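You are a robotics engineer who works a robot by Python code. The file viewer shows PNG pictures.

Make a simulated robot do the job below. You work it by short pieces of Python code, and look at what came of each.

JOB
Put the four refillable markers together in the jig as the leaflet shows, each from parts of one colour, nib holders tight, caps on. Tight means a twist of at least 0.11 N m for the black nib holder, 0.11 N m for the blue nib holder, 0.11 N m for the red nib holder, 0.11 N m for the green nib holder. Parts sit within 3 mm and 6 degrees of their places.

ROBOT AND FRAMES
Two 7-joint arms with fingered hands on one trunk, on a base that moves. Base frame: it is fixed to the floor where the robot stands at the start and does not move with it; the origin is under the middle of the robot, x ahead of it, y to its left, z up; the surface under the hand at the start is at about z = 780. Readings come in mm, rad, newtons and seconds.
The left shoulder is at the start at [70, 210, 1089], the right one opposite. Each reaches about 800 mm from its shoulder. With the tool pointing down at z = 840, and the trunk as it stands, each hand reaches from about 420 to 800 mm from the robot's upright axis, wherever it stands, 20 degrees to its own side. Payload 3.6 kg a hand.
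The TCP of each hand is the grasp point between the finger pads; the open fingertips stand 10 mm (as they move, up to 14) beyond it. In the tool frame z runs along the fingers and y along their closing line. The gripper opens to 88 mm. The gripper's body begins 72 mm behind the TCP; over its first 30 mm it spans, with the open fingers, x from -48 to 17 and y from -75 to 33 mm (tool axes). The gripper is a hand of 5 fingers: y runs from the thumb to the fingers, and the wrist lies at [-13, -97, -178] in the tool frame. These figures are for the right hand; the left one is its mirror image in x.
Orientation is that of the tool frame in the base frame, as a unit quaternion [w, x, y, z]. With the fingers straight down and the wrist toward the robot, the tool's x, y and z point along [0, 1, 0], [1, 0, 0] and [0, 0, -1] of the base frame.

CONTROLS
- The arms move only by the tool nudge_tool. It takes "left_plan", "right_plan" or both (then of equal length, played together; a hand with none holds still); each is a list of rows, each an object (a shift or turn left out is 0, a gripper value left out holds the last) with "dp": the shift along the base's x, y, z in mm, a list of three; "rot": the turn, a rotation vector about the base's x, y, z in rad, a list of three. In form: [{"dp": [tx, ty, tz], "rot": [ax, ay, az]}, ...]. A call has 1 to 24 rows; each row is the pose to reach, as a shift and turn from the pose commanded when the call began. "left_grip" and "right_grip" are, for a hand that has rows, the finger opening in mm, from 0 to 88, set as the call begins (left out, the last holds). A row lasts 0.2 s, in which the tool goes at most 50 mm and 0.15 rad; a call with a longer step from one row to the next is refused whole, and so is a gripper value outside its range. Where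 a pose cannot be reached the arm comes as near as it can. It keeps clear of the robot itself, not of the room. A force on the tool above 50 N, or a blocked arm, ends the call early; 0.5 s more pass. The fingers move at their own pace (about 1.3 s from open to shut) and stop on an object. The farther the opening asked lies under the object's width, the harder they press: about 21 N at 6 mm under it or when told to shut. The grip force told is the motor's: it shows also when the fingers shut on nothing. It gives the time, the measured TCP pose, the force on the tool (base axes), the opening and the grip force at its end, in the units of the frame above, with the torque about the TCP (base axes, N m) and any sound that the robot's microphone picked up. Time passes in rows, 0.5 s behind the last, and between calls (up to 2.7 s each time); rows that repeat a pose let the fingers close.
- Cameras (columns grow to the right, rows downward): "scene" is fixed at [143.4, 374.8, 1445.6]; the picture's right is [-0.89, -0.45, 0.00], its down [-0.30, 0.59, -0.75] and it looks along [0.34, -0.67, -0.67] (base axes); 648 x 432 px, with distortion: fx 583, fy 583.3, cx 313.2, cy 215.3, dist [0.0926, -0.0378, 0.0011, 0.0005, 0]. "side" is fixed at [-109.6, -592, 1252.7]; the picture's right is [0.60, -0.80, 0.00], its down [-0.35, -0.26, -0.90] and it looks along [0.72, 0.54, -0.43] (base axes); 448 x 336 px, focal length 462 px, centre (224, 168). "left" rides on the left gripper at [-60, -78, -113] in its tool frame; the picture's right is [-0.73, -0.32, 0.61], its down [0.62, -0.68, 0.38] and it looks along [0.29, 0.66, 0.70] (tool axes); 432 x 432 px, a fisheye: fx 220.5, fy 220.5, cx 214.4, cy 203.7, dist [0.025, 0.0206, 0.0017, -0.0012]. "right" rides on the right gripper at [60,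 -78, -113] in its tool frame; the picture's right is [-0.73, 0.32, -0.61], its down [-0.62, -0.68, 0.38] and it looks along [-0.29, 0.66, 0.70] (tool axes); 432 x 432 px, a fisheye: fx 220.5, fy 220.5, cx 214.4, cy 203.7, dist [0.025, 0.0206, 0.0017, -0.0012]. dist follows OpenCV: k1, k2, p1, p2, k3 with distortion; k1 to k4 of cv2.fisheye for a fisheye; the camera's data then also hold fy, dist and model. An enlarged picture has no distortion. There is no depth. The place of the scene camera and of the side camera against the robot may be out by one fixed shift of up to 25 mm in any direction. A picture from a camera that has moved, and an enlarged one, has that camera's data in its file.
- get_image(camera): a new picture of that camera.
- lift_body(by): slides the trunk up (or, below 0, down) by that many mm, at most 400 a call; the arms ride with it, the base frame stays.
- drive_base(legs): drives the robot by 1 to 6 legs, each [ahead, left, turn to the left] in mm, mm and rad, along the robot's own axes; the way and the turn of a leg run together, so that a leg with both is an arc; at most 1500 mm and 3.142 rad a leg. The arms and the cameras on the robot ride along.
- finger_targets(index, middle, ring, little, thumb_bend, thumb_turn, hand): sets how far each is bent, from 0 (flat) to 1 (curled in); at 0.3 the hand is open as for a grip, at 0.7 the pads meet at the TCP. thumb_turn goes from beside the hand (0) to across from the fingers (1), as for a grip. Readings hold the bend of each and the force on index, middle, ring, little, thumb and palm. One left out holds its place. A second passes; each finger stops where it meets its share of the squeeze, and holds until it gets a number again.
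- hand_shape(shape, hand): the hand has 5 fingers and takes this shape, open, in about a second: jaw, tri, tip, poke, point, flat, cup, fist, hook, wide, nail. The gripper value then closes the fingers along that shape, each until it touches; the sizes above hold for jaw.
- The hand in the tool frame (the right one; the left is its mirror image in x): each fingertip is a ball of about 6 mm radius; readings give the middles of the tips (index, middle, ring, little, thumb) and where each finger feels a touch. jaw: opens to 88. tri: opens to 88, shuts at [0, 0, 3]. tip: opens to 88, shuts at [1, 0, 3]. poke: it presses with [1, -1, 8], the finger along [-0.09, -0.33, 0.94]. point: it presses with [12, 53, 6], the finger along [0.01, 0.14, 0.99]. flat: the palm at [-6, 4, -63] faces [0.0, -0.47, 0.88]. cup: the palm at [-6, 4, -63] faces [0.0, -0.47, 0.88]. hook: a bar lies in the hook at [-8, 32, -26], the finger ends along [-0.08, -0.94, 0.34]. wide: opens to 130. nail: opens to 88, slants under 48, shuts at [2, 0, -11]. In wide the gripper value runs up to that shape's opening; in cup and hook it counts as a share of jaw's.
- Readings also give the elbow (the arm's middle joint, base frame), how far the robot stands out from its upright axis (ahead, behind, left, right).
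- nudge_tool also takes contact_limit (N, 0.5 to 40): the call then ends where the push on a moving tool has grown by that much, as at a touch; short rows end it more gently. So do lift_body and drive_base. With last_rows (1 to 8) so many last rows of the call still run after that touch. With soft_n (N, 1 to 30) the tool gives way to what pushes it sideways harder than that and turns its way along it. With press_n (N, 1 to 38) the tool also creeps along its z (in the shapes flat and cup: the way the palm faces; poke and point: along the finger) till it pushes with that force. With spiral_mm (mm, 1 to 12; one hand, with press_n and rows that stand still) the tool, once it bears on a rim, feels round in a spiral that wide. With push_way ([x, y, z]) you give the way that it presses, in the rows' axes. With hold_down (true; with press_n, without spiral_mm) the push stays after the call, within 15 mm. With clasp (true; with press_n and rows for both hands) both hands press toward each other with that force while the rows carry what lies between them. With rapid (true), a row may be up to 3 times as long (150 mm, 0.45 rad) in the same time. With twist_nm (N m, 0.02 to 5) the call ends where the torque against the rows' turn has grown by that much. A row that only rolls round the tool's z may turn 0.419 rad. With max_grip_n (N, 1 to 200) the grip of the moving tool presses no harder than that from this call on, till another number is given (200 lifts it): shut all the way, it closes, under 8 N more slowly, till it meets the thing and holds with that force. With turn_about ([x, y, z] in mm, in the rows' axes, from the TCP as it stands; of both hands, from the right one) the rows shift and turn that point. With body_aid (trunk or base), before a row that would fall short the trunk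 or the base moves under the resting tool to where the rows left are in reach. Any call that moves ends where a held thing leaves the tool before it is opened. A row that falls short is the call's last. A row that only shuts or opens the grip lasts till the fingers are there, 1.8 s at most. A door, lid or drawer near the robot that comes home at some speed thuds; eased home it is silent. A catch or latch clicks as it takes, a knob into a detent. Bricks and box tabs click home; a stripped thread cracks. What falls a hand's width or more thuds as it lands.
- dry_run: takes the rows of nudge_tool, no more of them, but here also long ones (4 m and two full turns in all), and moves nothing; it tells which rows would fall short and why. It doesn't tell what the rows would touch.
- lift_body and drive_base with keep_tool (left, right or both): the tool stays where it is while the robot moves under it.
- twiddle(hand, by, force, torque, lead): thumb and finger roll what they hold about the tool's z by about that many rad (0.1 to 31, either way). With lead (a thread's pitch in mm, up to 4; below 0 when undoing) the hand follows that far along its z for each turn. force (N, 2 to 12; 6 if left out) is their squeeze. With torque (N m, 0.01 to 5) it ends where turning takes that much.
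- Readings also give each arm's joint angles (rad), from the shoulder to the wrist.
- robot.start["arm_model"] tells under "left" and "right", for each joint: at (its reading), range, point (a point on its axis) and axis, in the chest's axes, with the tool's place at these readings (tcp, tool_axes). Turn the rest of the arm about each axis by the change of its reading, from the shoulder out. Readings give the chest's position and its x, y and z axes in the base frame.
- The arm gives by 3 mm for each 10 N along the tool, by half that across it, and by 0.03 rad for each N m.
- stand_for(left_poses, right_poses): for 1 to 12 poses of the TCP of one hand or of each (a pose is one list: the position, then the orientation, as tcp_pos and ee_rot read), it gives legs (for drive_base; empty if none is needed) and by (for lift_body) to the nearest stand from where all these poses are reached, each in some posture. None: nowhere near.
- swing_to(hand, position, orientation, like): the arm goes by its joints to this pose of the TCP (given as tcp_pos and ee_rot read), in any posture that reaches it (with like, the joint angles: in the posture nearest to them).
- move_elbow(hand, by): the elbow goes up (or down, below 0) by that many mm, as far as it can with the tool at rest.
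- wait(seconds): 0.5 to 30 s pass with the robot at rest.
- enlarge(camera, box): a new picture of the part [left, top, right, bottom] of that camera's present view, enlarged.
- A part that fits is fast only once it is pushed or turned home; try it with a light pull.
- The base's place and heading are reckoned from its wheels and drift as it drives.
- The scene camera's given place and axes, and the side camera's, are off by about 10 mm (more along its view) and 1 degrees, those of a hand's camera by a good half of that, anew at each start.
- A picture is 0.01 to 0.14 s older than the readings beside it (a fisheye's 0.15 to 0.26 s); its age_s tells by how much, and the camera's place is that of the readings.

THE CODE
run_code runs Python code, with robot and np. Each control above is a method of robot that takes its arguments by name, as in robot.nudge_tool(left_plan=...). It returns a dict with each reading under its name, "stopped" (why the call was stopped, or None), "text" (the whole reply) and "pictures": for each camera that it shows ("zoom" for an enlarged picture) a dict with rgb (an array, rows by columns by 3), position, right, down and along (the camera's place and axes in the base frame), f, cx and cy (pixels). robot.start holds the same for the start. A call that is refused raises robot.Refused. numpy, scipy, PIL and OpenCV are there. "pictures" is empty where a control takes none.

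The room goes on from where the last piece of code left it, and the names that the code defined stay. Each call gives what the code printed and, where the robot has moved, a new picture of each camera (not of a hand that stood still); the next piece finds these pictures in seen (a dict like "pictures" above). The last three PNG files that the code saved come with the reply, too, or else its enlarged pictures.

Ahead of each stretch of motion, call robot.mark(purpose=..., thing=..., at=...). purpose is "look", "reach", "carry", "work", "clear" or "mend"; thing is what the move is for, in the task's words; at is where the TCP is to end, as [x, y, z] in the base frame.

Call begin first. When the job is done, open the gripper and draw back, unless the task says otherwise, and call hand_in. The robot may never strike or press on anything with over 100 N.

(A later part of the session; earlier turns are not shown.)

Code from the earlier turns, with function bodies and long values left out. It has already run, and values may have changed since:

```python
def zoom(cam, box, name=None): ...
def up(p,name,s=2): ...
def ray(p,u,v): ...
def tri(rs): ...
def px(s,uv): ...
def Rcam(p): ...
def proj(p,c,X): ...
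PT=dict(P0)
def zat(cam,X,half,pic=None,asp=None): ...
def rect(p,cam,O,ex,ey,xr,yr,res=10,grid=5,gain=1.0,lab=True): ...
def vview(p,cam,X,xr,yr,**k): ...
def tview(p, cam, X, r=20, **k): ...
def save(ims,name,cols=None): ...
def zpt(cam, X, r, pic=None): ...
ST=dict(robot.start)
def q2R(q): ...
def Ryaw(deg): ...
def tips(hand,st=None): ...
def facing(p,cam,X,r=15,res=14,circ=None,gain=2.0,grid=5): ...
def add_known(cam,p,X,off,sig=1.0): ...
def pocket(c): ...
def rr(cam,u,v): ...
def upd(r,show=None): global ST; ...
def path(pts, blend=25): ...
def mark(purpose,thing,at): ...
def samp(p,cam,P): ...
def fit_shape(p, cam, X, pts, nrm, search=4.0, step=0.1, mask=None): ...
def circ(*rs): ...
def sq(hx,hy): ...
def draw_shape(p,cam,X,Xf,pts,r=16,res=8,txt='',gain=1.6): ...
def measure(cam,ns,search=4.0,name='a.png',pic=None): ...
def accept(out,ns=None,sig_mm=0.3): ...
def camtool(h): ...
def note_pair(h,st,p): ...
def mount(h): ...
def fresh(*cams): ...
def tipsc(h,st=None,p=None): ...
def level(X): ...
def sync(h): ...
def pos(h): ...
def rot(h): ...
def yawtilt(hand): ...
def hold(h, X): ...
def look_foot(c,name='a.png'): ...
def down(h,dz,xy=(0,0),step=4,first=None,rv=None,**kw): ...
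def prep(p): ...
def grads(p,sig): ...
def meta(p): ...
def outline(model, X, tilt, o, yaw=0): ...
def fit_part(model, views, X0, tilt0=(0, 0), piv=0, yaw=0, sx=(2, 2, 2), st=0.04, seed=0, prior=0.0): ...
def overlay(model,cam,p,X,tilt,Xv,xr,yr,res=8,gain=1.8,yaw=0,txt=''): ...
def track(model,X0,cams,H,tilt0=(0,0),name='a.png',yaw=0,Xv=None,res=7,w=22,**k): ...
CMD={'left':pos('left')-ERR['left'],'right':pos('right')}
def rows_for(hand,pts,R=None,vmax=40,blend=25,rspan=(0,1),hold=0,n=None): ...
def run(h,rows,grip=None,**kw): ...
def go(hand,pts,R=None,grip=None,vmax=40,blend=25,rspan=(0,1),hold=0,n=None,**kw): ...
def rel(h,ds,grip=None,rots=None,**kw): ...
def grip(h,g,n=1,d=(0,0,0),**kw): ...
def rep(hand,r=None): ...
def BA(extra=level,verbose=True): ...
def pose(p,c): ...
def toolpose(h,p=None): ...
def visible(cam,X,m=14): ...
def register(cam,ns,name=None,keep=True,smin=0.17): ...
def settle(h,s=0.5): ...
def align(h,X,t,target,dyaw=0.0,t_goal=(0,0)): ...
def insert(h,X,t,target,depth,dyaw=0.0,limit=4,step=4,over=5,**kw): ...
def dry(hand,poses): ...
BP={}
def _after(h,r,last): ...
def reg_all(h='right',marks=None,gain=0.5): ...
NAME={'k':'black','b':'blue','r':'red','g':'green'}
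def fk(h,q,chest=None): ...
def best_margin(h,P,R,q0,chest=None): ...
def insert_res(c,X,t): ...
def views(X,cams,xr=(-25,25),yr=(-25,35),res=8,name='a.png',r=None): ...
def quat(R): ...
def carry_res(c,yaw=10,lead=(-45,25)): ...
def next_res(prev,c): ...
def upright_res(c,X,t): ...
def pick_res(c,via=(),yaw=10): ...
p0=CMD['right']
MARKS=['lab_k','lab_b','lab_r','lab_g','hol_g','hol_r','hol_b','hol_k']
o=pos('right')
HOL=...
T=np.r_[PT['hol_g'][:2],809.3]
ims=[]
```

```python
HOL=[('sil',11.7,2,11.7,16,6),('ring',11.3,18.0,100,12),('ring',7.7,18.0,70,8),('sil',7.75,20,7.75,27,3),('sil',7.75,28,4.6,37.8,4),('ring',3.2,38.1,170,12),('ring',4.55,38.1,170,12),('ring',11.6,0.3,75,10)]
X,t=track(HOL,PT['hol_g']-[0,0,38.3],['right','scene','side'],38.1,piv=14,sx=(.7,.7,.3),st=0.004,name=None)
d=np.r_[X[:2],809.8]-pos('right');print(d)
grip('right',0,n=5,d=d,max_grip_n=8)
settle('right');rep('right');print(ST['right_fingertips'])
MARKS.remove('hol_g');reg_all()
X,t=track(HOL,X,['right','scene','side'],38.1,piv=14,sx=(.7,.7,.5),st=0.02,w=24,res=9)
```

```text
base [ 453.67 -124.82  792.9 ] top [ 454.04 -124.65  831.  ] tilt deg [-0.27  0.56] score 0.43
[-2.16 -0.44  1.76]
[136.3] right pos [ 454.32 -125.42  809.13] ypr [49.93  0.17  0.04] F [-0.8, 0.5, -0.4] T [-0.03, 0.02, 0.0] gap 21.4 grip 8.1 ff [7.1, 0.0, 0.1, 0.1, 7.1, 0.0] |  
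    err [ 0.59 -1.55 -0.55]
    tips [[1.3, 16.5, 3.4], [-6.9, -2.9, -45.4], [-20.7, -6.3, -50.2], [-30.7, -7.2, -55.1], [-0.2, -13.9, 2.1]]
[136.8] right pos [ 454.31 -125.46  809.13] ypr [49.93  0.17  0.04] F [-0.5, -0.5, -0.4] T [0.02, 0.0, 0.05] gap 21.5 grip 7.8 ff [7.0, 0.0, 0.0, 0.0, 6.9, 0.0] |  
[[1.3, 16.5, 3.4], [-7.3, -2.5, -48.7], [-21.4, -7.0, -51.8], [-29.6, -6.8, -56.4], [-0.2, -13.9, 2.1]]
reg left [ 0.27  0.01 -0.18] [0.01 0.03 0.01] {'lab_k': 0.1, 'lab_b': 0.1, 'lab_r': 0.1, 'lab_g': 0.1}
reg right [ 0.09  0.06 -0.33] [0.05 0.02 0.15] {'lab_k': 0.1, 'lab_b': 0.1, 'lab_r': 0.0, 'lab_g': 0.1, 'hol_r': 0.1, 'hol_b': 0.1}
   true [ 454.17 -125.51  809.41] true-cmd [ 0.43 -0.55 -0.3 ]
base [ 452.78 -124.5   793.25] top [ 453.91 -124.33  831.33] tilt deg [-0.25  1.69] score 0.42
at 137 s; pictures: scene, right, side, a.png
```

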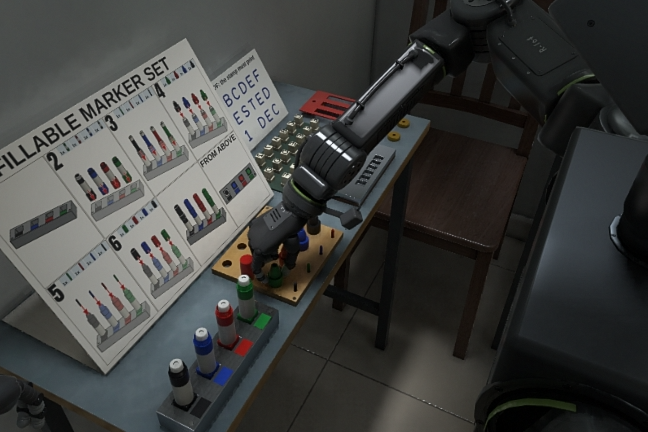

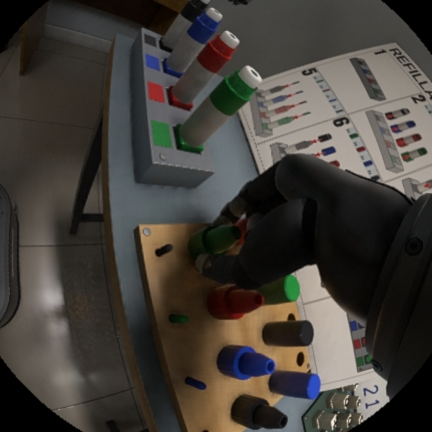

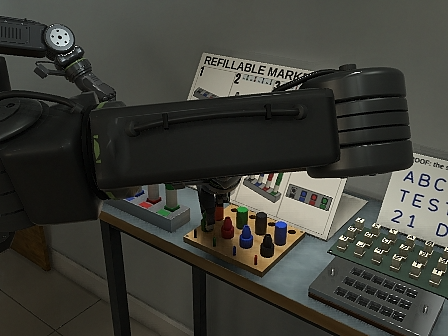

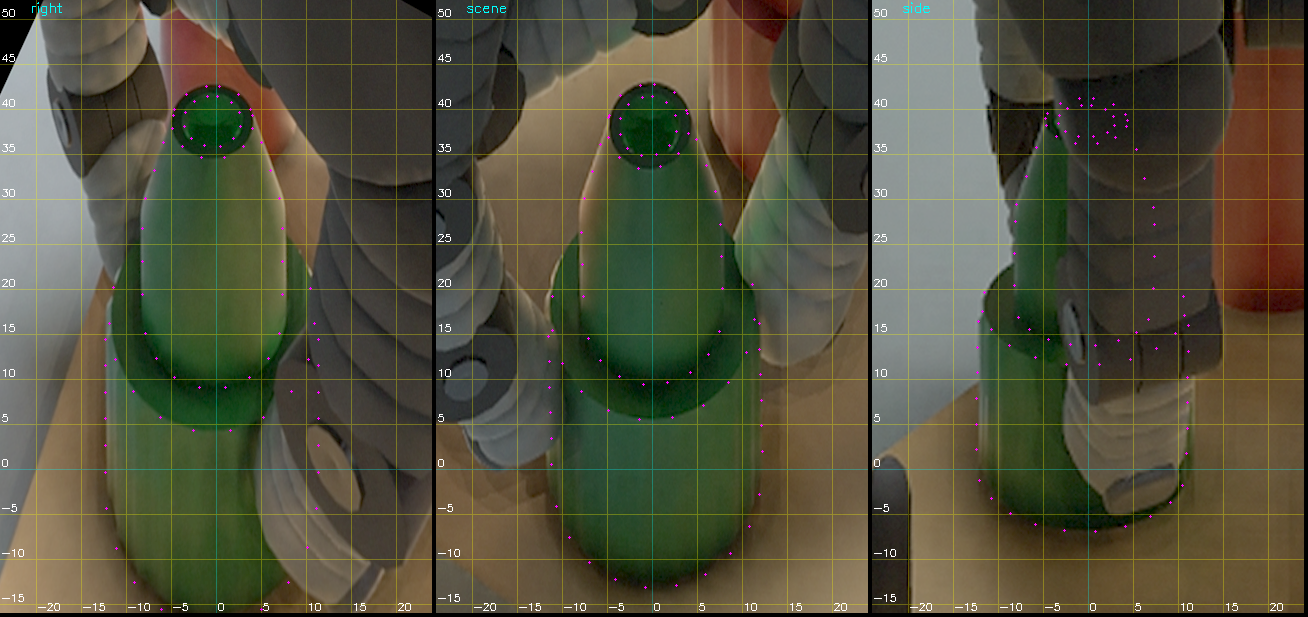

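```python
RTOP=[('sil',7.1,1,7.1,4,3),('ring',3.0,5.3,170,14),('ring',9.0,0,80,10),('ring',10.8,-9,80,10),('sil',10.8,-25,10.8,-11,5),('ring',10.8,-25.6,70,8)]
def barrel_top(c,cams=('scene','left'),name=None):
    X,t=track(RTOP,BP[c],list(cams),6,piv=0,sx=(.7,.7,.1),st=0.002,name=name,prior=0.002,w=18)
    BP[c]=np.r_[X[:2],880.95];return X
for c in 'grbk': barrel_top(c,('scene','left','right'))
def carry_hol(c,X,yaw=10):
    b=hold('right',X);Rt=Ryaw(yaw);p0=CMD['right']
    T=BP[c]+[0,0,10]-Rt.apply(b)
    mark('carry',NAME[c]+' nib holder',T-[0,0,14])
    zc=918 if c=='g' else 942
    go('right',[[p0[0],p0[1],zc],[T[0],T[1],zc],T],Rt,blend=[45,22],rspan=(0.2,0.9),vmax=42)
    settle('right');reg_all()
    F=pos('right')+rot('right').apply(b)
    X,t=track(HOL,F,['right','scene','left'],38.1,piv=14,sx=(.7,.7,.5),st=0.03,name=None)
    X,t=track(HOL,X,['right','scene','left'],38.1,tilt0=t,piv=14,sx=(.4,.4,.4),st=0.012,w=22,res=10,Xv=BP[c]+[0,0,6]);print('barrel',BP[c])
    return X,t
X,t=carry_hol('g',X)
```

```text
base [449.63 -41.78 880.8 ] top [449.63 -41.78 886.8 ] tilt deg [ 0.02 -0.  ] score 0.54
base [449.59   6.06 880.84] top [449.58   6.05 886.84] tilt deg [ 0.06 -0.06] score 0.57
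base [448.89  54.19 880.82] top [448.89  54.18 886.82] tilt deg [ 0.06 -0.01] score 0.57
base [448.99 102.33 880.92] top [448.99 102.33 886.92] tilt deg [-0.   -0.02] score 0.52
[139.7] right pos [449.11 -41.57 907.21] ypr [10.12  0.08 -0.26] F [-0.4, 0.6, 0.3] T [0.0, 0.03, 0.0] gap 21.7 grip 8.0 ff [6.8, 0.0, 0.1, 0.0, 7.0, 0.0] |  
    err [-1.08  1.68  0.53]
reg left [ 0.71  0.28 -0.32] [0.03 0.06 0.03] {'lab_k': 0.1, 'lab_b': 0.3, 'lab_r': 0.0, 'lab_g': 0.2}
reg right [ 0.38 -0.68  0.24] [0.08 0.02 0.01] {'lab_k': 0.1, 'lab_b': 0.1, 'lab_r': 0.1, 'lab_g': 0.1, 'hol_r': 0.0, 'hol_b': 0.0, 'hol_k': 0.1}
   true [449.93 -41.35 907.62] true-cmd [0.01 1.85 0.45]
base [449.43 -40.18 891.71] top [449.94 -39.55 929.8 ] tilt deg [-0.95  0.76] score 0.50
base [449.4  -40.18 891.67] top [449.92 -39.51 929.76] tilt deg [-1.02  0.79] score 0.50
barrel [449.63 -41.78 880.95]
at 140 s; pictures: scene, right, side, a.png
```

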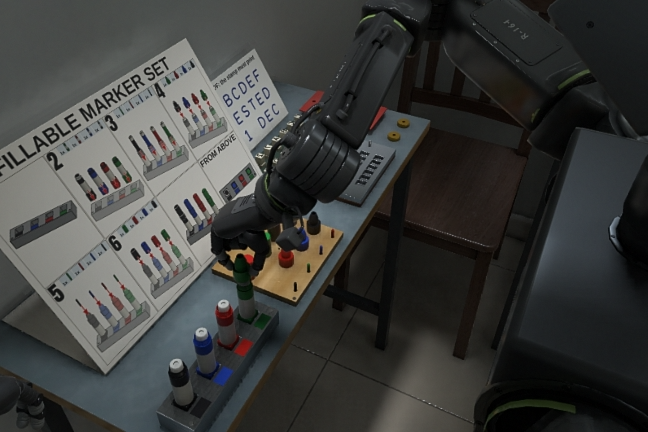

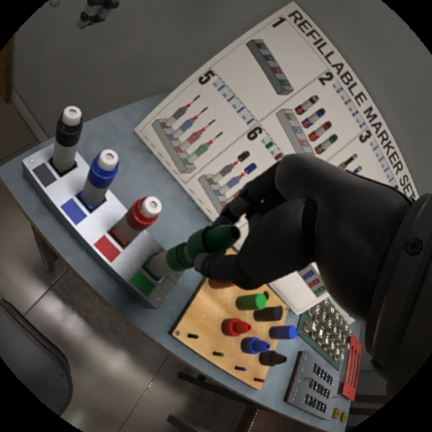

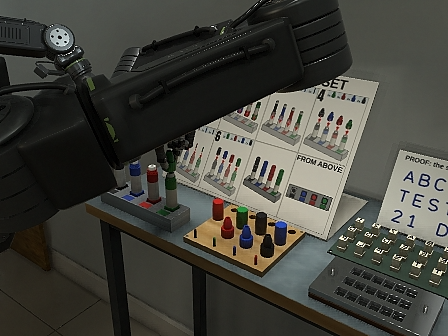

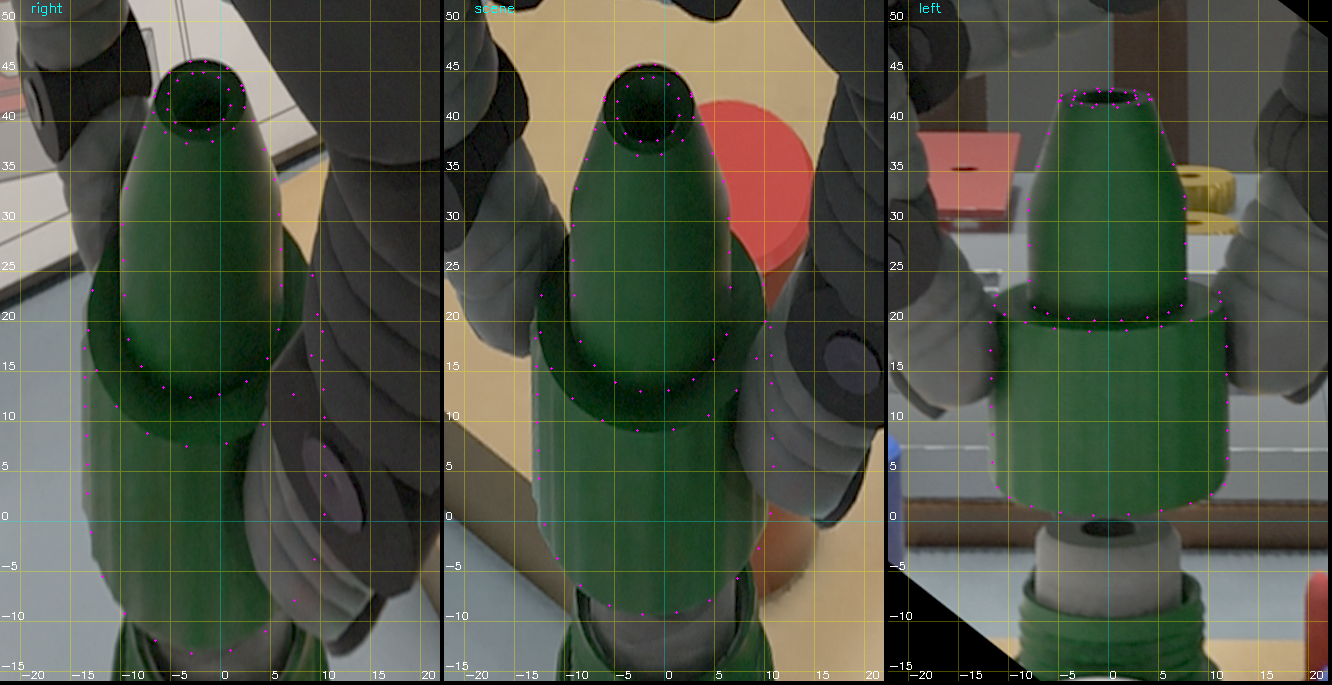

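```python
def set_hol(c,X,t):
    rv,d=align('right',X,t,BP[c]);print('rv',np.degrees(rv),'d',d)
    gap=-d[2];zs=[-gap*0.25,-gap*0.5,-gap*0.7]+list(-gap+np.arange(1.5,-12,-1.5));w=[0.7]+[1]*(len(zs)-1)
    z0=pos('right')[2]-X[2]
    r=rel('right',[[d[0]*k,d[1]*k,z] for z,k in zip(zs,w)],rots=[rv*k for k in w],contact_limit=3)
    settle('right');reg_all();rep('right')
    X,t=track(HOL,np.r_[BP[c][:2],pos('right')[2]-z0],['right','scene','left'],38.1,piv=14,sx=(.7,.7,.5),st=0.02,w=22,res=10,Xv=BP[c])
    return X,t
X,t=set_hol('g',X,t)
```

```text
rv [ 1.02 -0.79  0.  ] d [  0.01  -1.88 -10.73]
[143.1] right pos [449.38 -45.35 890.55] ypr [10.27 -0.57  0.6 ] F [0.0, 0.7, 1.1] T [0.01, 0.01, 0.0] gap 21.4 grip 8.8 ff [7.3, 0.0, 0.0, 0.0, 7.2, 0.0] | stopped in row 12 (right hand): the force on the tool changed by as much as was asked 
    err [-0.95 -1.17  0.  ]
reg left [ 0.69  0.25 -0.26] [0.02 0.06 0.02] {'lab_k': 0.1, 'lab_b': 0.2, 'lab_r': 0.1, 'lab_g': 0.3}
reg right [ 0.45 -0.66 -0.61] [0.   0.04 0.09] {'lab_k': 0.1, 'lab_b': 0.1, 'lab_r': 0.1, 'lab_g': 0.0, 'hol_r': 0.1, 'hol_b': 0.1, 'hol_k': 0.0}
   true [449.46 -45.09 891.66] true-cmd [-0.38 -0.82  0.73]
[143.6] right pos [449.46 -45.09 891.66] ypr [10.21 -0.62  0.64] F [-0.3, 0.7, 1.5] T [0.01, 0.01, 0.03] gap 21.4 grip 8.5 ff [7.3, 0.0, 0.1, 0.1, 7.3, 0.1] |  
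base [449.27 -43.61 875.96] top [449.24 -44.44 914.05] tilt deg [ 1.25 -0.05] score 0.55
at 144 s; pictures: scene, right, side, a.png
```

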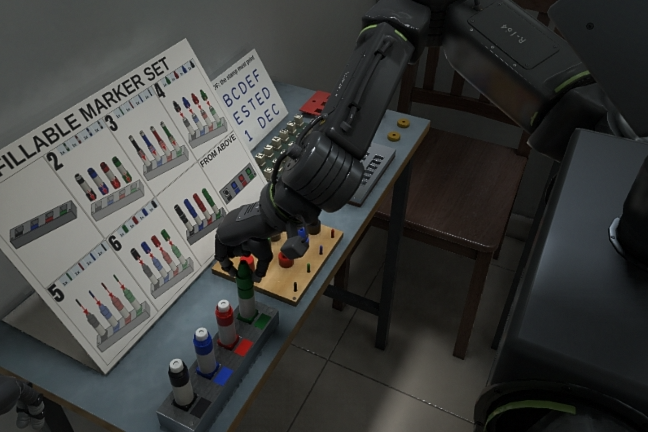

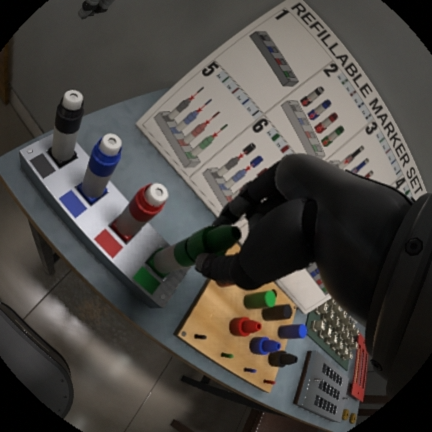

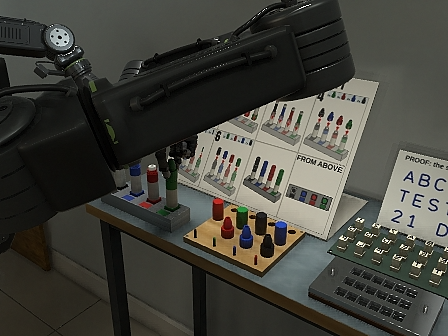

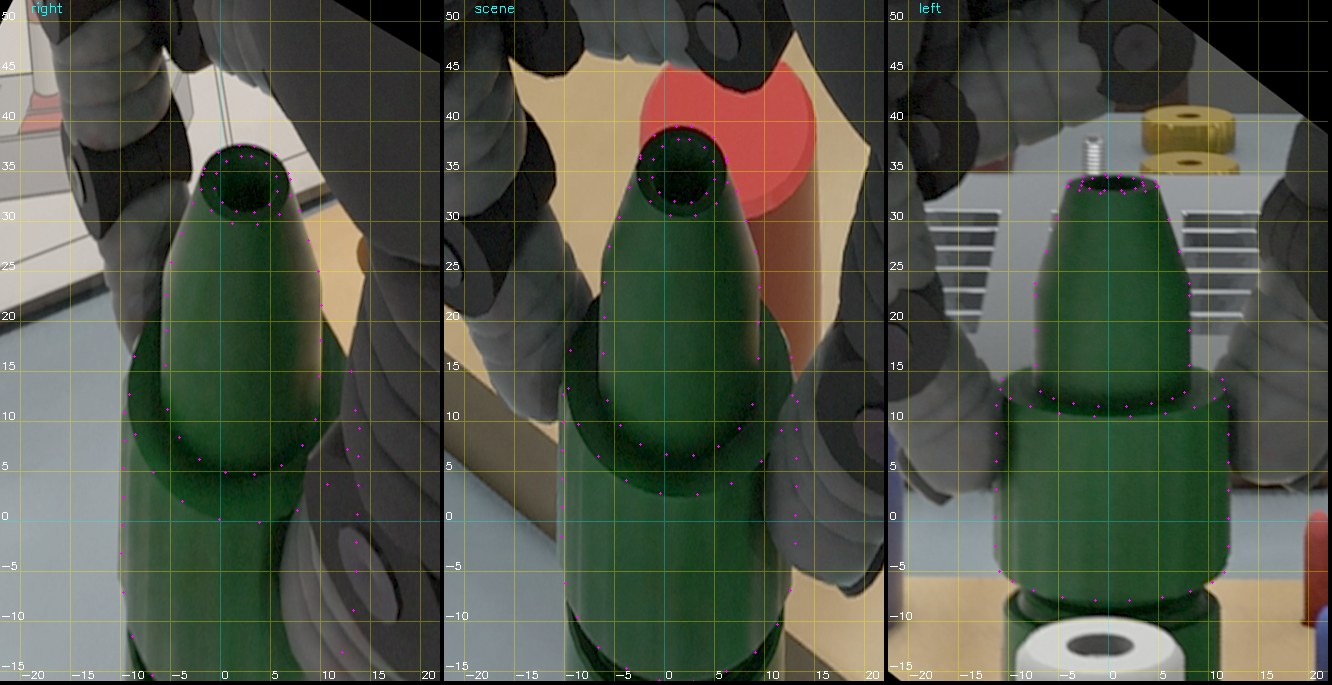

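```python
mark('work','green nib holder',np.r_[BP['g'][:2],888])
rel('right',[[0.2,2.0,0]],rots=[[-0.015,0,0]])
def twid(by,**k):
    r=robot.twiddle(hand='right',by=by,**k);_after('right',r,None);print(ST['right_fingertips']);return r
r=twid(6.3,lead=1.5,force=6,torque=0.15)
print(r['text'])
settle('right');reg_all(gain=1)
X,t=track(HOL,np.r_[BP['g'][:2],874.8],['right','scene','left'],38.1,piv=14,sx=(.7,.7,.8),st=0.02,w=22,res=10,Xv=BP['g'])
```

```text
[144.4] right pos [448.1  -42.89 891.36] ypr [10.12 -0.64  0.08] F [0.0, 0.5, 0.8] T [0.01, 0.03, 0.02] gap 21.4 grip 7.6 ff [7.1, 0.1, 0.0, 0.0, 7.5, 0.0] |  
    err [-1.7   0.19 -0.01]
[162.9] right pos [449.68 -42.26 889.66] ypr [10.26 -0.68  0.05] F [0.0, 0.9, 0.1] T [-0.01, 0.02, 0.0] gap 29.0 grip 0.0 ff [0.0, 0.1, 0.1, 0.0, 0.0, 0.1] |  ['fingers rolled: 6.266', 'strokes: 9']
    err [0. 0. 0.]
[[6.8, 19.9, 3.0], [-7.8, -2.4, -43.4], [-20.6, -5.1, -49.2], [-31.3, -6.0, -54.9], [-5.0, -18.5, 2.1]]
time_s: 162.9
left_tcp_pos: [528.9, 251.0, 890.9]
left_ee_rot: [0.0, 0.988, 0.156, -0.002]
left_force: [0.0, -1.1, 0.9]
left_wrist_torque: [0.02, -0.02, -0.01]
left_finger_gap: 39.4
left_grip_force: 0.0
left_shape: tri
left_bend: [0.51, 0.52, 0.95, 0.96, 0.52, 1.0]
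left_finger forces: [0.1, 0.1, 0.0, 0.0, 0.0, 0.0]
left_fingertips: [[-8.1, 26.4, 3.8], [9.0, 25.0, 2.8], [21.6, -6.2, -46.1], [30.5, -6.7, -52.5], [0.1, -25.9, 3.4]]
left_joint angles: [1.82, 1.044, -1.969, 1.592, 2.22, -0.953, -0.958]
left_elbow: [246.2, 462.7, 1114.8]
right_tcp_pos: [448.9, -43.5, 889.8]
right_ee_rot: [0.003, 0.641, 0.767, 0.004]
right_force: [0.0, 0.9, 0.1]
right_wrist_torque: [-0.01, 0.02, 0.0]
right_finger_gap: 29.0
right_grip_force: 0.0
right_shape: tip
right_bend: [0.58, 0.96, 0.98, 0.99, 0.6, 1.0]
right_finger forces: [0.0, 0.1, 0.1, 0.0, 0.0, 0.1]
right_fingertips: [[6.8, 19.9, 3.0], [-7.8, -2.4, -43.4], [-20.6, -5.1, -49.2], [-31.3, -6.0, -54.9], [-5.0, -18.5, 2.1]]
right_joint angles: [1.902, 0.552, -1.981, 2.239, 0.951, -1.213, 1.689]
right_elbow: [332.9, -349.6, 1165.4]
trunk travel left (down, up): [-623.0, 317.0]
robot x, y, heading: [3.5, -0.7, -0.003]
stands out: [585.0, 267.0, 533.0, 417.0]
chest position: [3.2, 0.9, 1085.9]
chest axes: [[1.0, 0.0, -0.0029], [0.0, 1.0, -0.0008], [0.0029, 0.0008, 1.0]]
fingers rolled: 6.266
strokes: 9
reg left [ 0.74  0.26 -0.22] [0.01 0.06 0.03] {'lab_k': 0.1, 'lab_b': 0.2, 'lab_r': 0.1, 'lab_g': 0.2}
reg right [ 0.3  -0.07 -0.14] [ 0.01 -0.01  0.11] {'lab_k': 0.1, 'lab_b': 0.1, 'lab_r': 0.1, 'lab_g': 0.1, 'hol_r': 0.1, 'hol_b': 0.1, 'hol_k': 0.1}
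   true [449.73 -42.24 889.93] true-cmd [0.44 0.64 0.2 ]
base [449.26 -41.82 873.97] top [449.05 -41.2  912.07] tilt deg [-0.93 -0.31] score 0.52
at 163 s; pictures: scene, right, side, a.png
```

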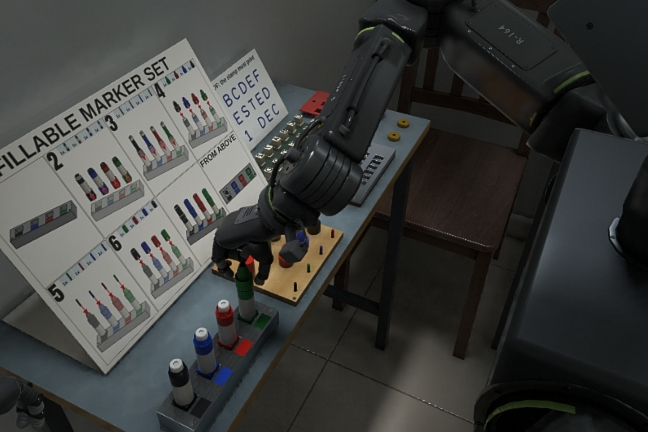

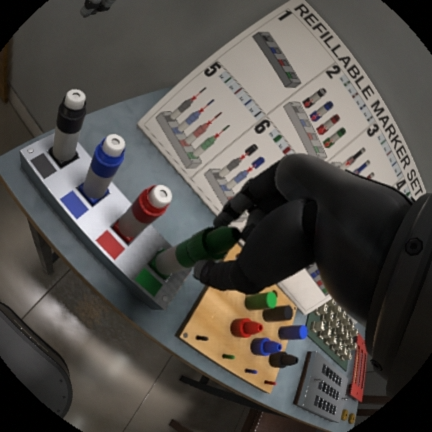

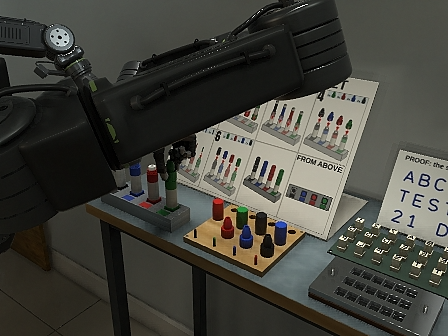

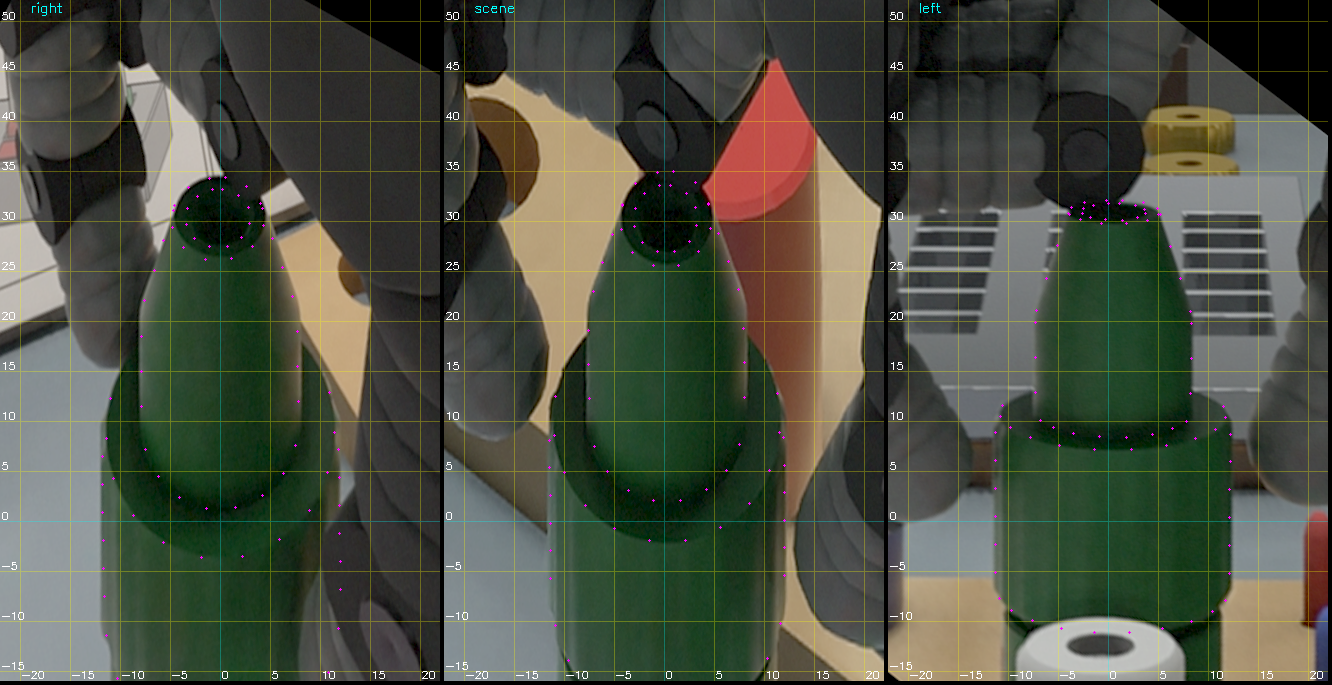

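```python
r=twid(16,lead=1.5,force=6,torque=0.15)
settle('right');reg_all(gain=1)
X,t=track(HOL,np.r_[BP['g'][:2],872.3],['right','scene','left'],38.1,piv=14,sx=(.7,.7,.8),st=0.02,w=22,res=10,Xv=BP['g']-[0,0,6])
```

```text
[230.7] right pos [440.65 -51.22 888.84] ypr [-24.22  -1.29  -0.14] F [1.1, -2.5, -0.5] T [0.01, -0.02, 0.0] gap 0.0 grip 20.4 ff [0.1, 0.0, 0.1, 0.0, 0.1, 0.0] | the grip shut on nothing ['fingers rolled: 13.02', 'strokes: 17', 'stopped: the grip shut on nothing']
    err [0. 0. 0.]
[[1.8, 5.3, 4.1], [-6.7, -2.7, -41.8], [-21.4, -6.4, -49.2], [-31.2, -6.8, -53.5], [-3.6, 1.5, 0.8]]
reg left [0. 0. 0.] [0. 0. 0.] {'lab_k': 1.7, 'lab_b': 0.7, 'lab_r': 0.3, 'lab_g': 0.0}
reg right [0. 0. 0.] [0. 0. 0.] {'lab_b': 2.2, 'lab_r': 1.9, 'lab_g': 1.3}
   true [440.14 -49.39 890.4 ] true-cmd [-0.58  1.97  1.63]
base [450.87 -38.87 871.29] top [452.39 -38.12 909.35] tilt deg [-1.12  2.28] score 0.37
at 231 s; pictures: scene, right, side, a.png
```

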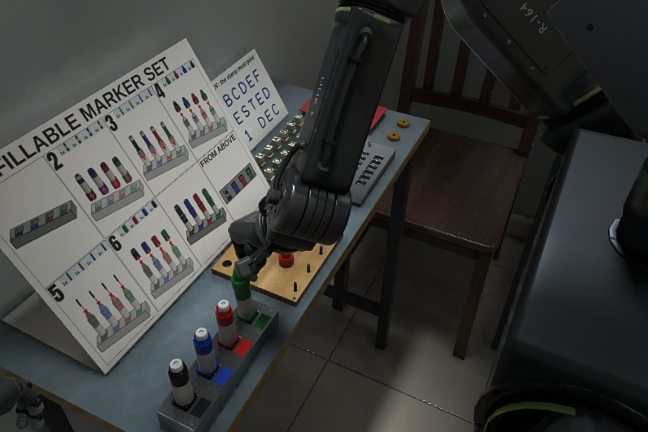

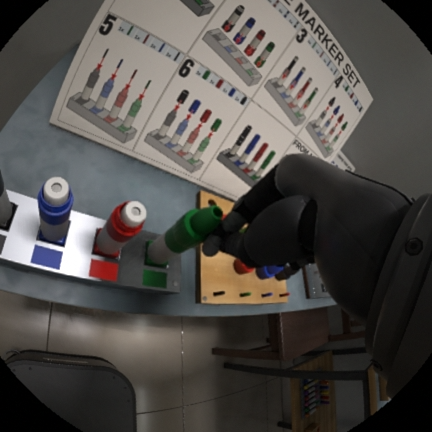

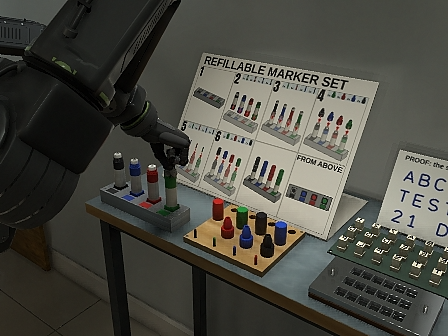

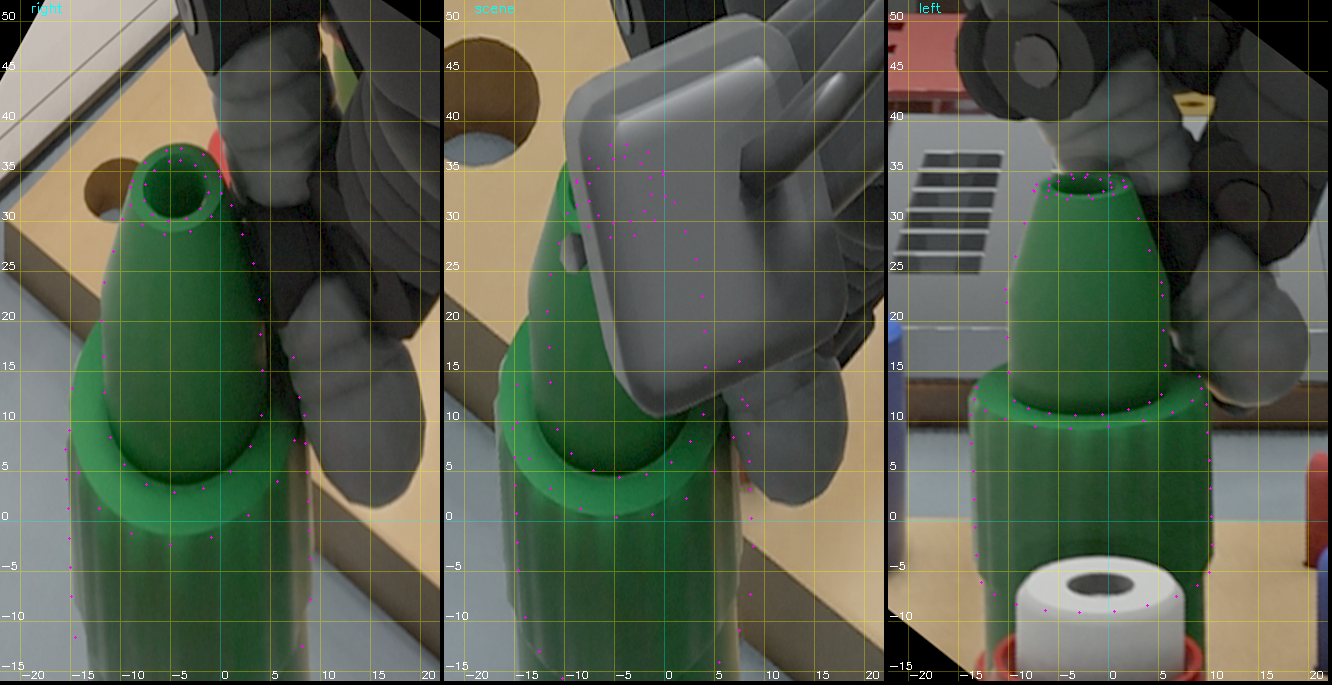

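```python
r=settle('right',1.0);rep('right',r);print(ST['right_tcp_pos'],ST['right_fingertips'],ST['right_joint angles'],ST['chest position'],ST['robot x, y, heading'],ST['left_tcp_pos'])
M,_=measure('right',['lab_b','lab_r','lab_g'],search=6,name='c.png');M,i2=measure('scene',['lab_k','lab_b','lab_r','lab_g'],search=6,name=None);M,i3=measure('left',['lab_k','lab_b','lab_r','lab_g'],search=6,name=None)
save(_+i2+i3,'c.png',4)
views(BP['g'],['right','side','left'],xr=(-40,40),yr=(-80,60),res=5.5)
```

```text
[232.3] right pos [441.08 -50.94 889.82] ypr [-24.25  -1.2   -0.2 ] F [0.8, 0.1, -1.3] T [-0.03, -0.04, 0.02] gap 0.0 grip 7.6 ff [0.0, 0.1, 0.0, 0.1, 0.1, 0.0] |  
[439.6, -50.3, 889.0] [[3.3, -4.7, 0.2], [-8.5, 0.2, -47.5], [-21.4, -4.4, -54.8], [-30.6, -5.2, -59.6], [-5.0, 4.6, -0.8]] [2.337, 0.082, -2.36, 2.178, 1.354, -1.075, 2.431] [3.4, 0.9, 1086.8] [3.5, -0.6, -0.003] [529.5, 251.0, 890.4]
at 232 s; pictures: scene, side, c.png, a.png
```

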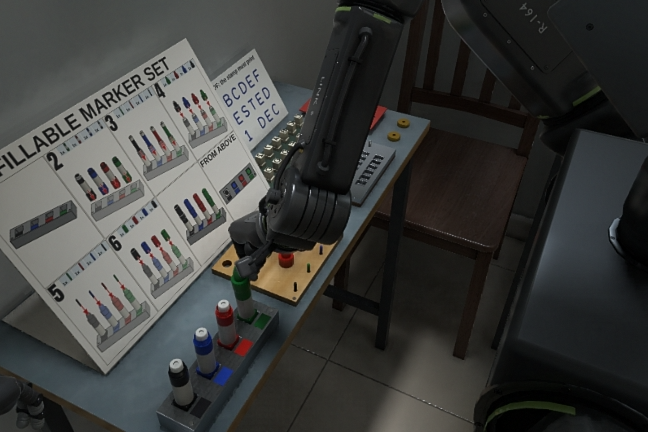

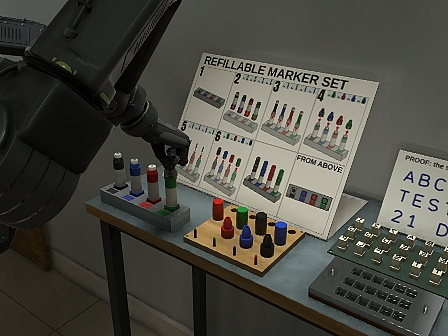

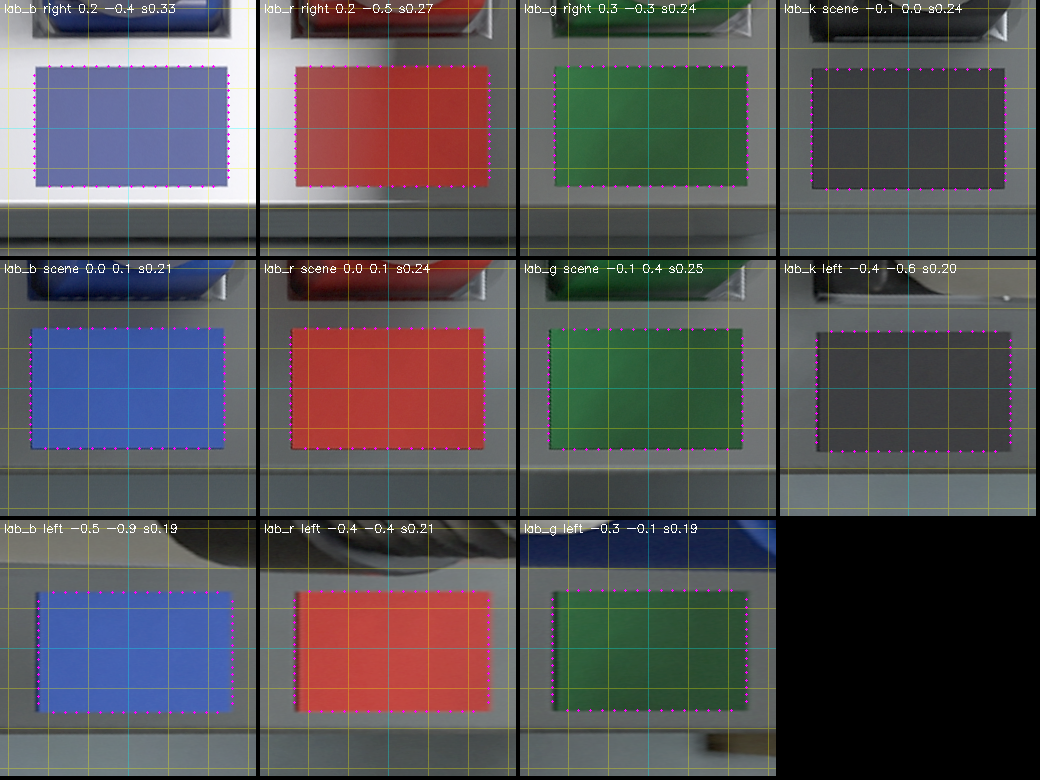

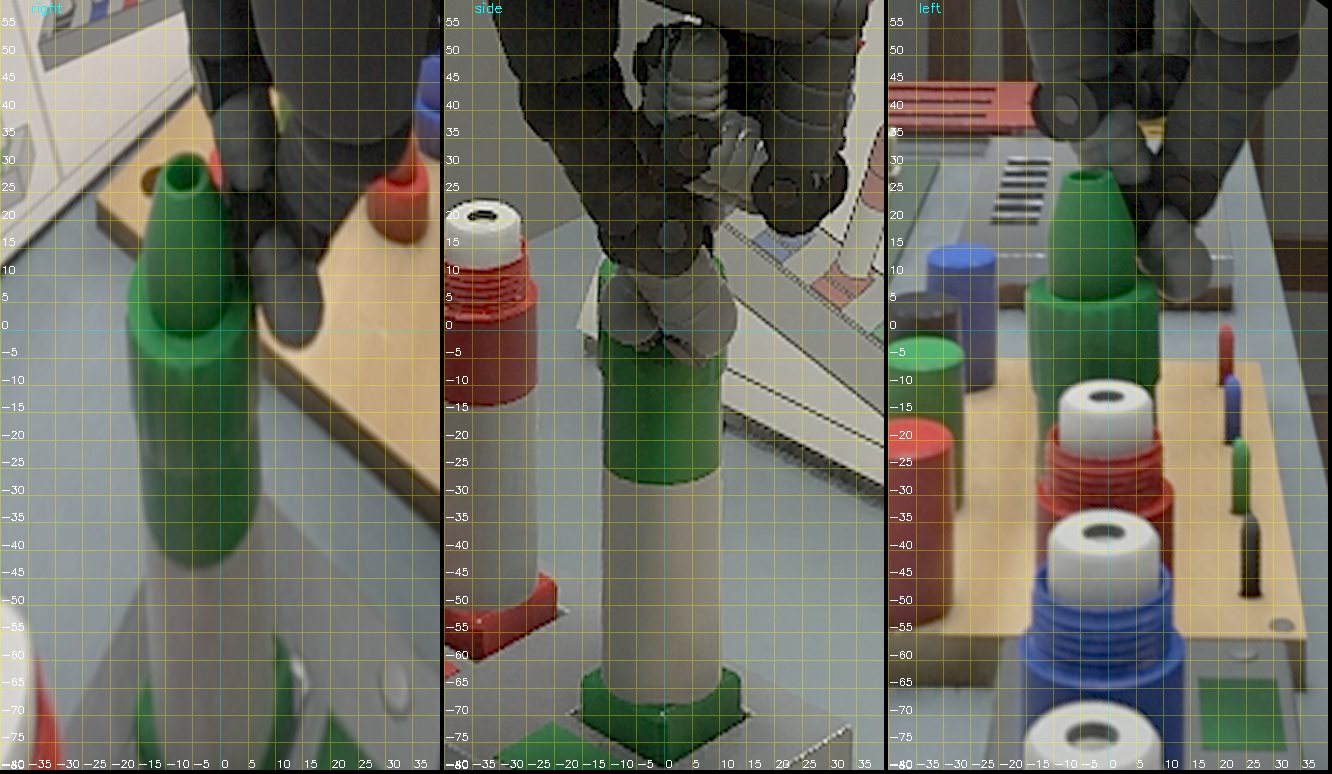

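```python
CMD['right']=pos('right');p0=CMD['right'];ax=rot('right').apply([1,0,0])
mark('mend','green nib holder',p0-7*ax+[0,0,36])
go('right',[p0-7*ax+[0,0,3],p0-7*ax+[0,0,37]],blend=5,n=5)
upd(robot.hand_shape(shape='tri',hand='right'))
go('right',[np.r_[BP['g'][:2],922]],Ryaw(30),grip=38)
settle('right');reg_all(gain=0.6)
X,t=track(HOL,np.r_[BP['g'][:2],871.7],['right','scene','left'],38.1,piv=14,sx=(.9,.9,.5),st=0.01,w=22,res=10,Xv=BP['g']-[0,0,6])
```

```text
[233.0] right pos [440.91 -50.77 889.02] ypr [-24.13  -1.24  -0.11] F [0.0, -0.4, 0.2] T [0.01, -0.02, -0.06] gap 0.0 grip 7.9 ff [0.0, 0.1, 0.0, 0.0, 0.0, 0.0] | stopped in row 1 (right hand): the held thing left the tool 
    err [0. 0. 0.]
[236.6] right pos [449.18 -43.   922.62] ypr [30.04  0.25  0.03] F [0.5, -0.5, 0.2] T [0.01, -0.03, 0.01] gap 39.1 grip 0.0 ff [0.1, 0.1, 0.0, 0.1, 0.0, 0.0] |  
    err [-0.53 -0.52  1.16]
reg left [-0.01  0.52 -0.09] [ 0.02 -0.01  0.  ] {'lab_k': 0.1, 'lab_b': 0.3, 'lab_r': 0.1, 'lab_g': 0.3}
reg right [ 0.49 -0.88 -0.01] [0.04 0.06 0.14] {'lab_k': 0.1, 'lab_b': 0.1, 'lab_r': 0.1, 'lab_g': 0.0, 'hol_r': 0.0, 'hol_b': 0.1, 'hol_k': 0.0}
   true [449.84 -42.35 923.35] true-cmd [ 0.26 -0.52  1.24]
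base [449.02 -41.87 871.31] top [449.16 -41.57 909.41] tilt deg [-0.44  0.2 ] score 0.55
at 237 s; pictures: scene, right, side, a.png
```

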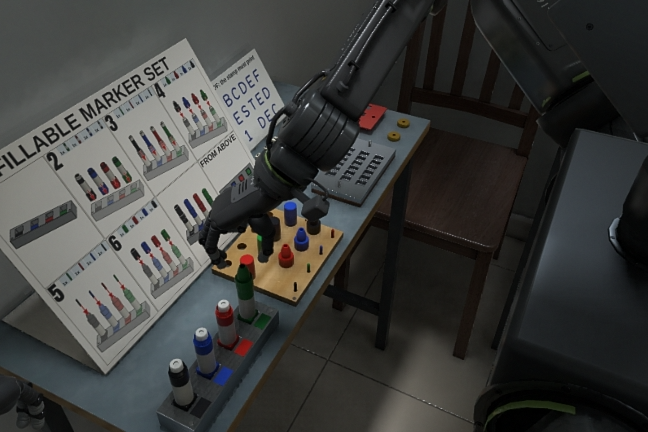

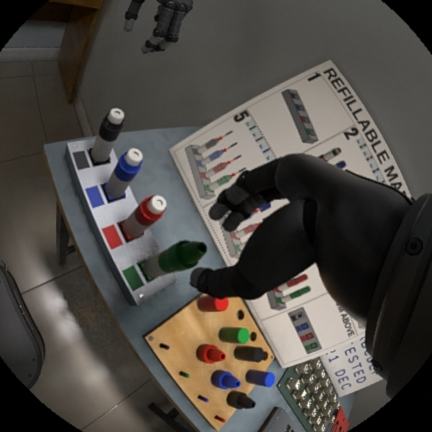

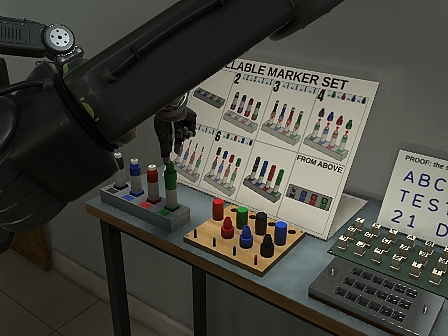

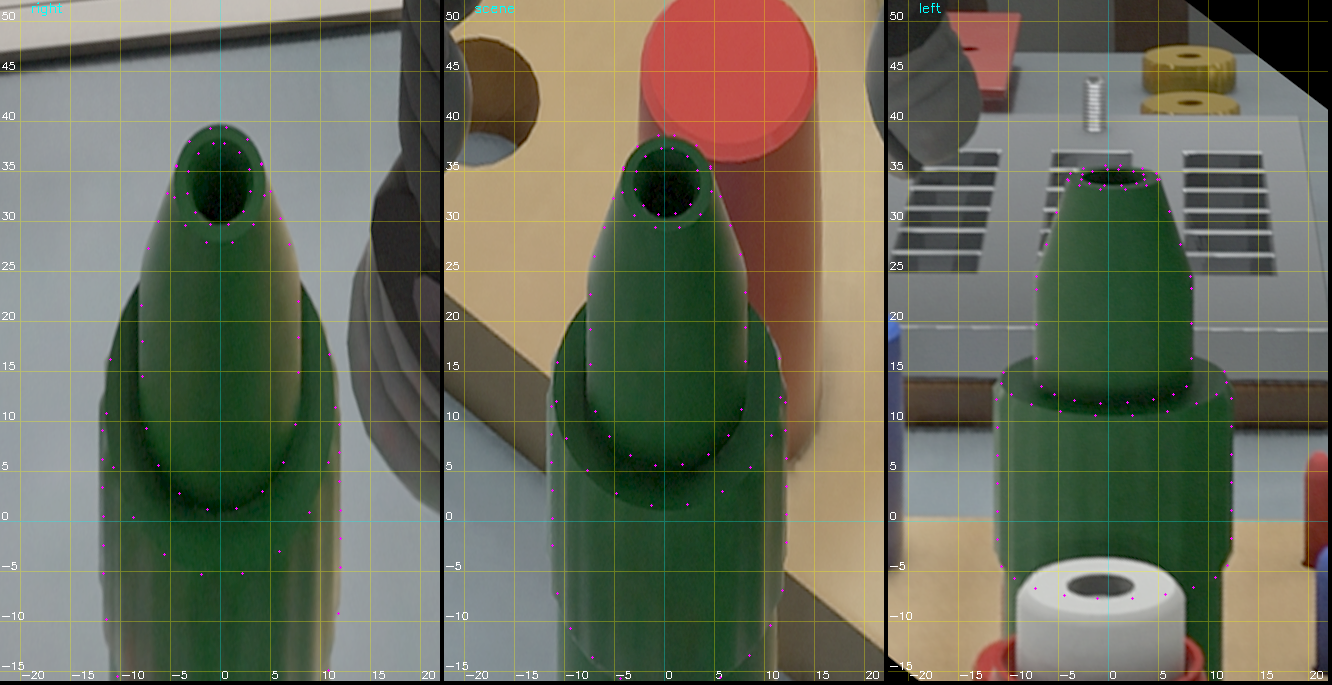

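```python
class Halt(Exception): pass
def run(h,rows,grip=None,**kw):
    a={h+'_plan':rows}
    if grip is not None: a[h+'_grip']=float(grip)
    r=robot.nudge_tool(**a,**kw)
    _after(h,r,None if ('press_n' in kw or 'soft_n' in kw) else np.array(rows[-1].get('dp',[0,0,0]),float))
    if (r.get('stopped') and not any(k in kw for k in('contact_limit','twist_nm','press_n'))) or 'out of reach' in r['text']: raise Halt(r.get('stopped'))
    return r
def torque(n=4):
    v=[];f=[]
    for i in range(n):
        r=upd(robot.wait(seconds=0.5));v.append(r['right_wrist_torque']);f.append(r['right_force'])
    print('torque z',[a[2] for a in v],'mean',np.mean(v,0).round(3).tolist(),'F',np.mean(f,0));return np.mean(v,0)[2]
T=np.r_[X[:2],883.5]
mark('work','green nib holder',T)
go('right',[T],n=4)
settle('right');reg_all(gain=1)
d=T-pos('right');print(d)
grip('right',0,n=5,d=d,max_grip_n=18)
t0=torque(2)
def wrist(ang,step=0.05,**k):
    n=int(round(ang/step))
    return rel('right',[[0,0,0]]*n,rots=[[0,0,-step*(i+1)] for i in range(n)],**k)
r=wrist(0.7,0.04,twist_nm=0.15)
t1=torque(3);print(ST['right_fingertips'],ST['right_finger forces'])
fresh();views(BP['g'],['right','scene','left'],xr=(-30,30),yr=(-30,40),res=7)
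```

```text
[238.4] right pos [449.88 -40.64 882.79] ypr [29.97  0.09  0.05] F [0.4, 0.2, -0.9] T [0.02, -0.02, 0.0] gap 39.1 grip 0.0 ff [0.0, 0.0, 0.1, 0.0, 0.0, 0.0] |  
    err [ 0.57  0.84 -1.05]
reg left [-0.05  0.55 -0.07] [ 0.02 -0.02  0.  ] {'lab_k': 0.1, 'lab_b': 0.3, 'lab_r': 0.1, 'lab_g': 0.3}
reg right [-0.16  0.36 -0.45] [-0.03 -0.02  0.13] {'lab_k': 0.1, 'lab_b': 0.1, 'lab_r': 0.1, 'lab_g': 0.1, 'hol_r': 0.1, 'hol_b': 0.0, 'hol_k': 0.1}
   true [449.27 -40.92 882.79] true-cmd [ 0.19  0.86 -0.6 ]
[-0.24 -0.94  0.71]
[240.5] right pos [448.15 -42.31 883.71] ypr [29.96  0.26  0.02] F [-0.7, 0.4, 0.2] T [0.03, 0.01, 0.02] gap 15.2 grip 17.9 ff [8.7, 9.7, 0.1, 0.0, 15.9, 0.0] |  
    err [-0.44 -0.39  0.1 ]
    tips [[6.6, 12.3, 4.1], [-9.0, 13.0, 3.3], [-21.3, -5.9, -49.2], [-30.1, -6.9, -54.5], [0.8, -15.6, 2.3]]
torque z [0.0, -0.02] mean [0.035, -0.025, -0.01] F [ 0.65 -0.25 -0.45]
[244.7] right pos [449.7  -42.28 884.06] ypr [10.58  0.12  0.14] F [1.7, 0.6, 0.6] T [0.01, -0.05, 0.17] gap 12.2 grip 17.5 ff [11.9, 10.4, 0.1, 0.1, 18.3, 0.0] | stopped in row 10 (right hand): the torque grew by the amount asked 
    err [ 0.63 -0.14  0.  ]
torque z [0.21, 0.16, 0.16] mean [0.023, -0.047, 0.177] F [1.47 0.23 0.9 ]
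[[9.0, 12.2, 4.4], [-7.2, 11.7, 4.2], [-22.5, -2.6, -55.7], [-31.3, -3.8, -59.4], [1.0, -16.3, 2.5]] [11.7, 8.3, 0.1, 0.0, 16.8, 0.0]
at 246 s; pictures: scene, right, side, a.png
```

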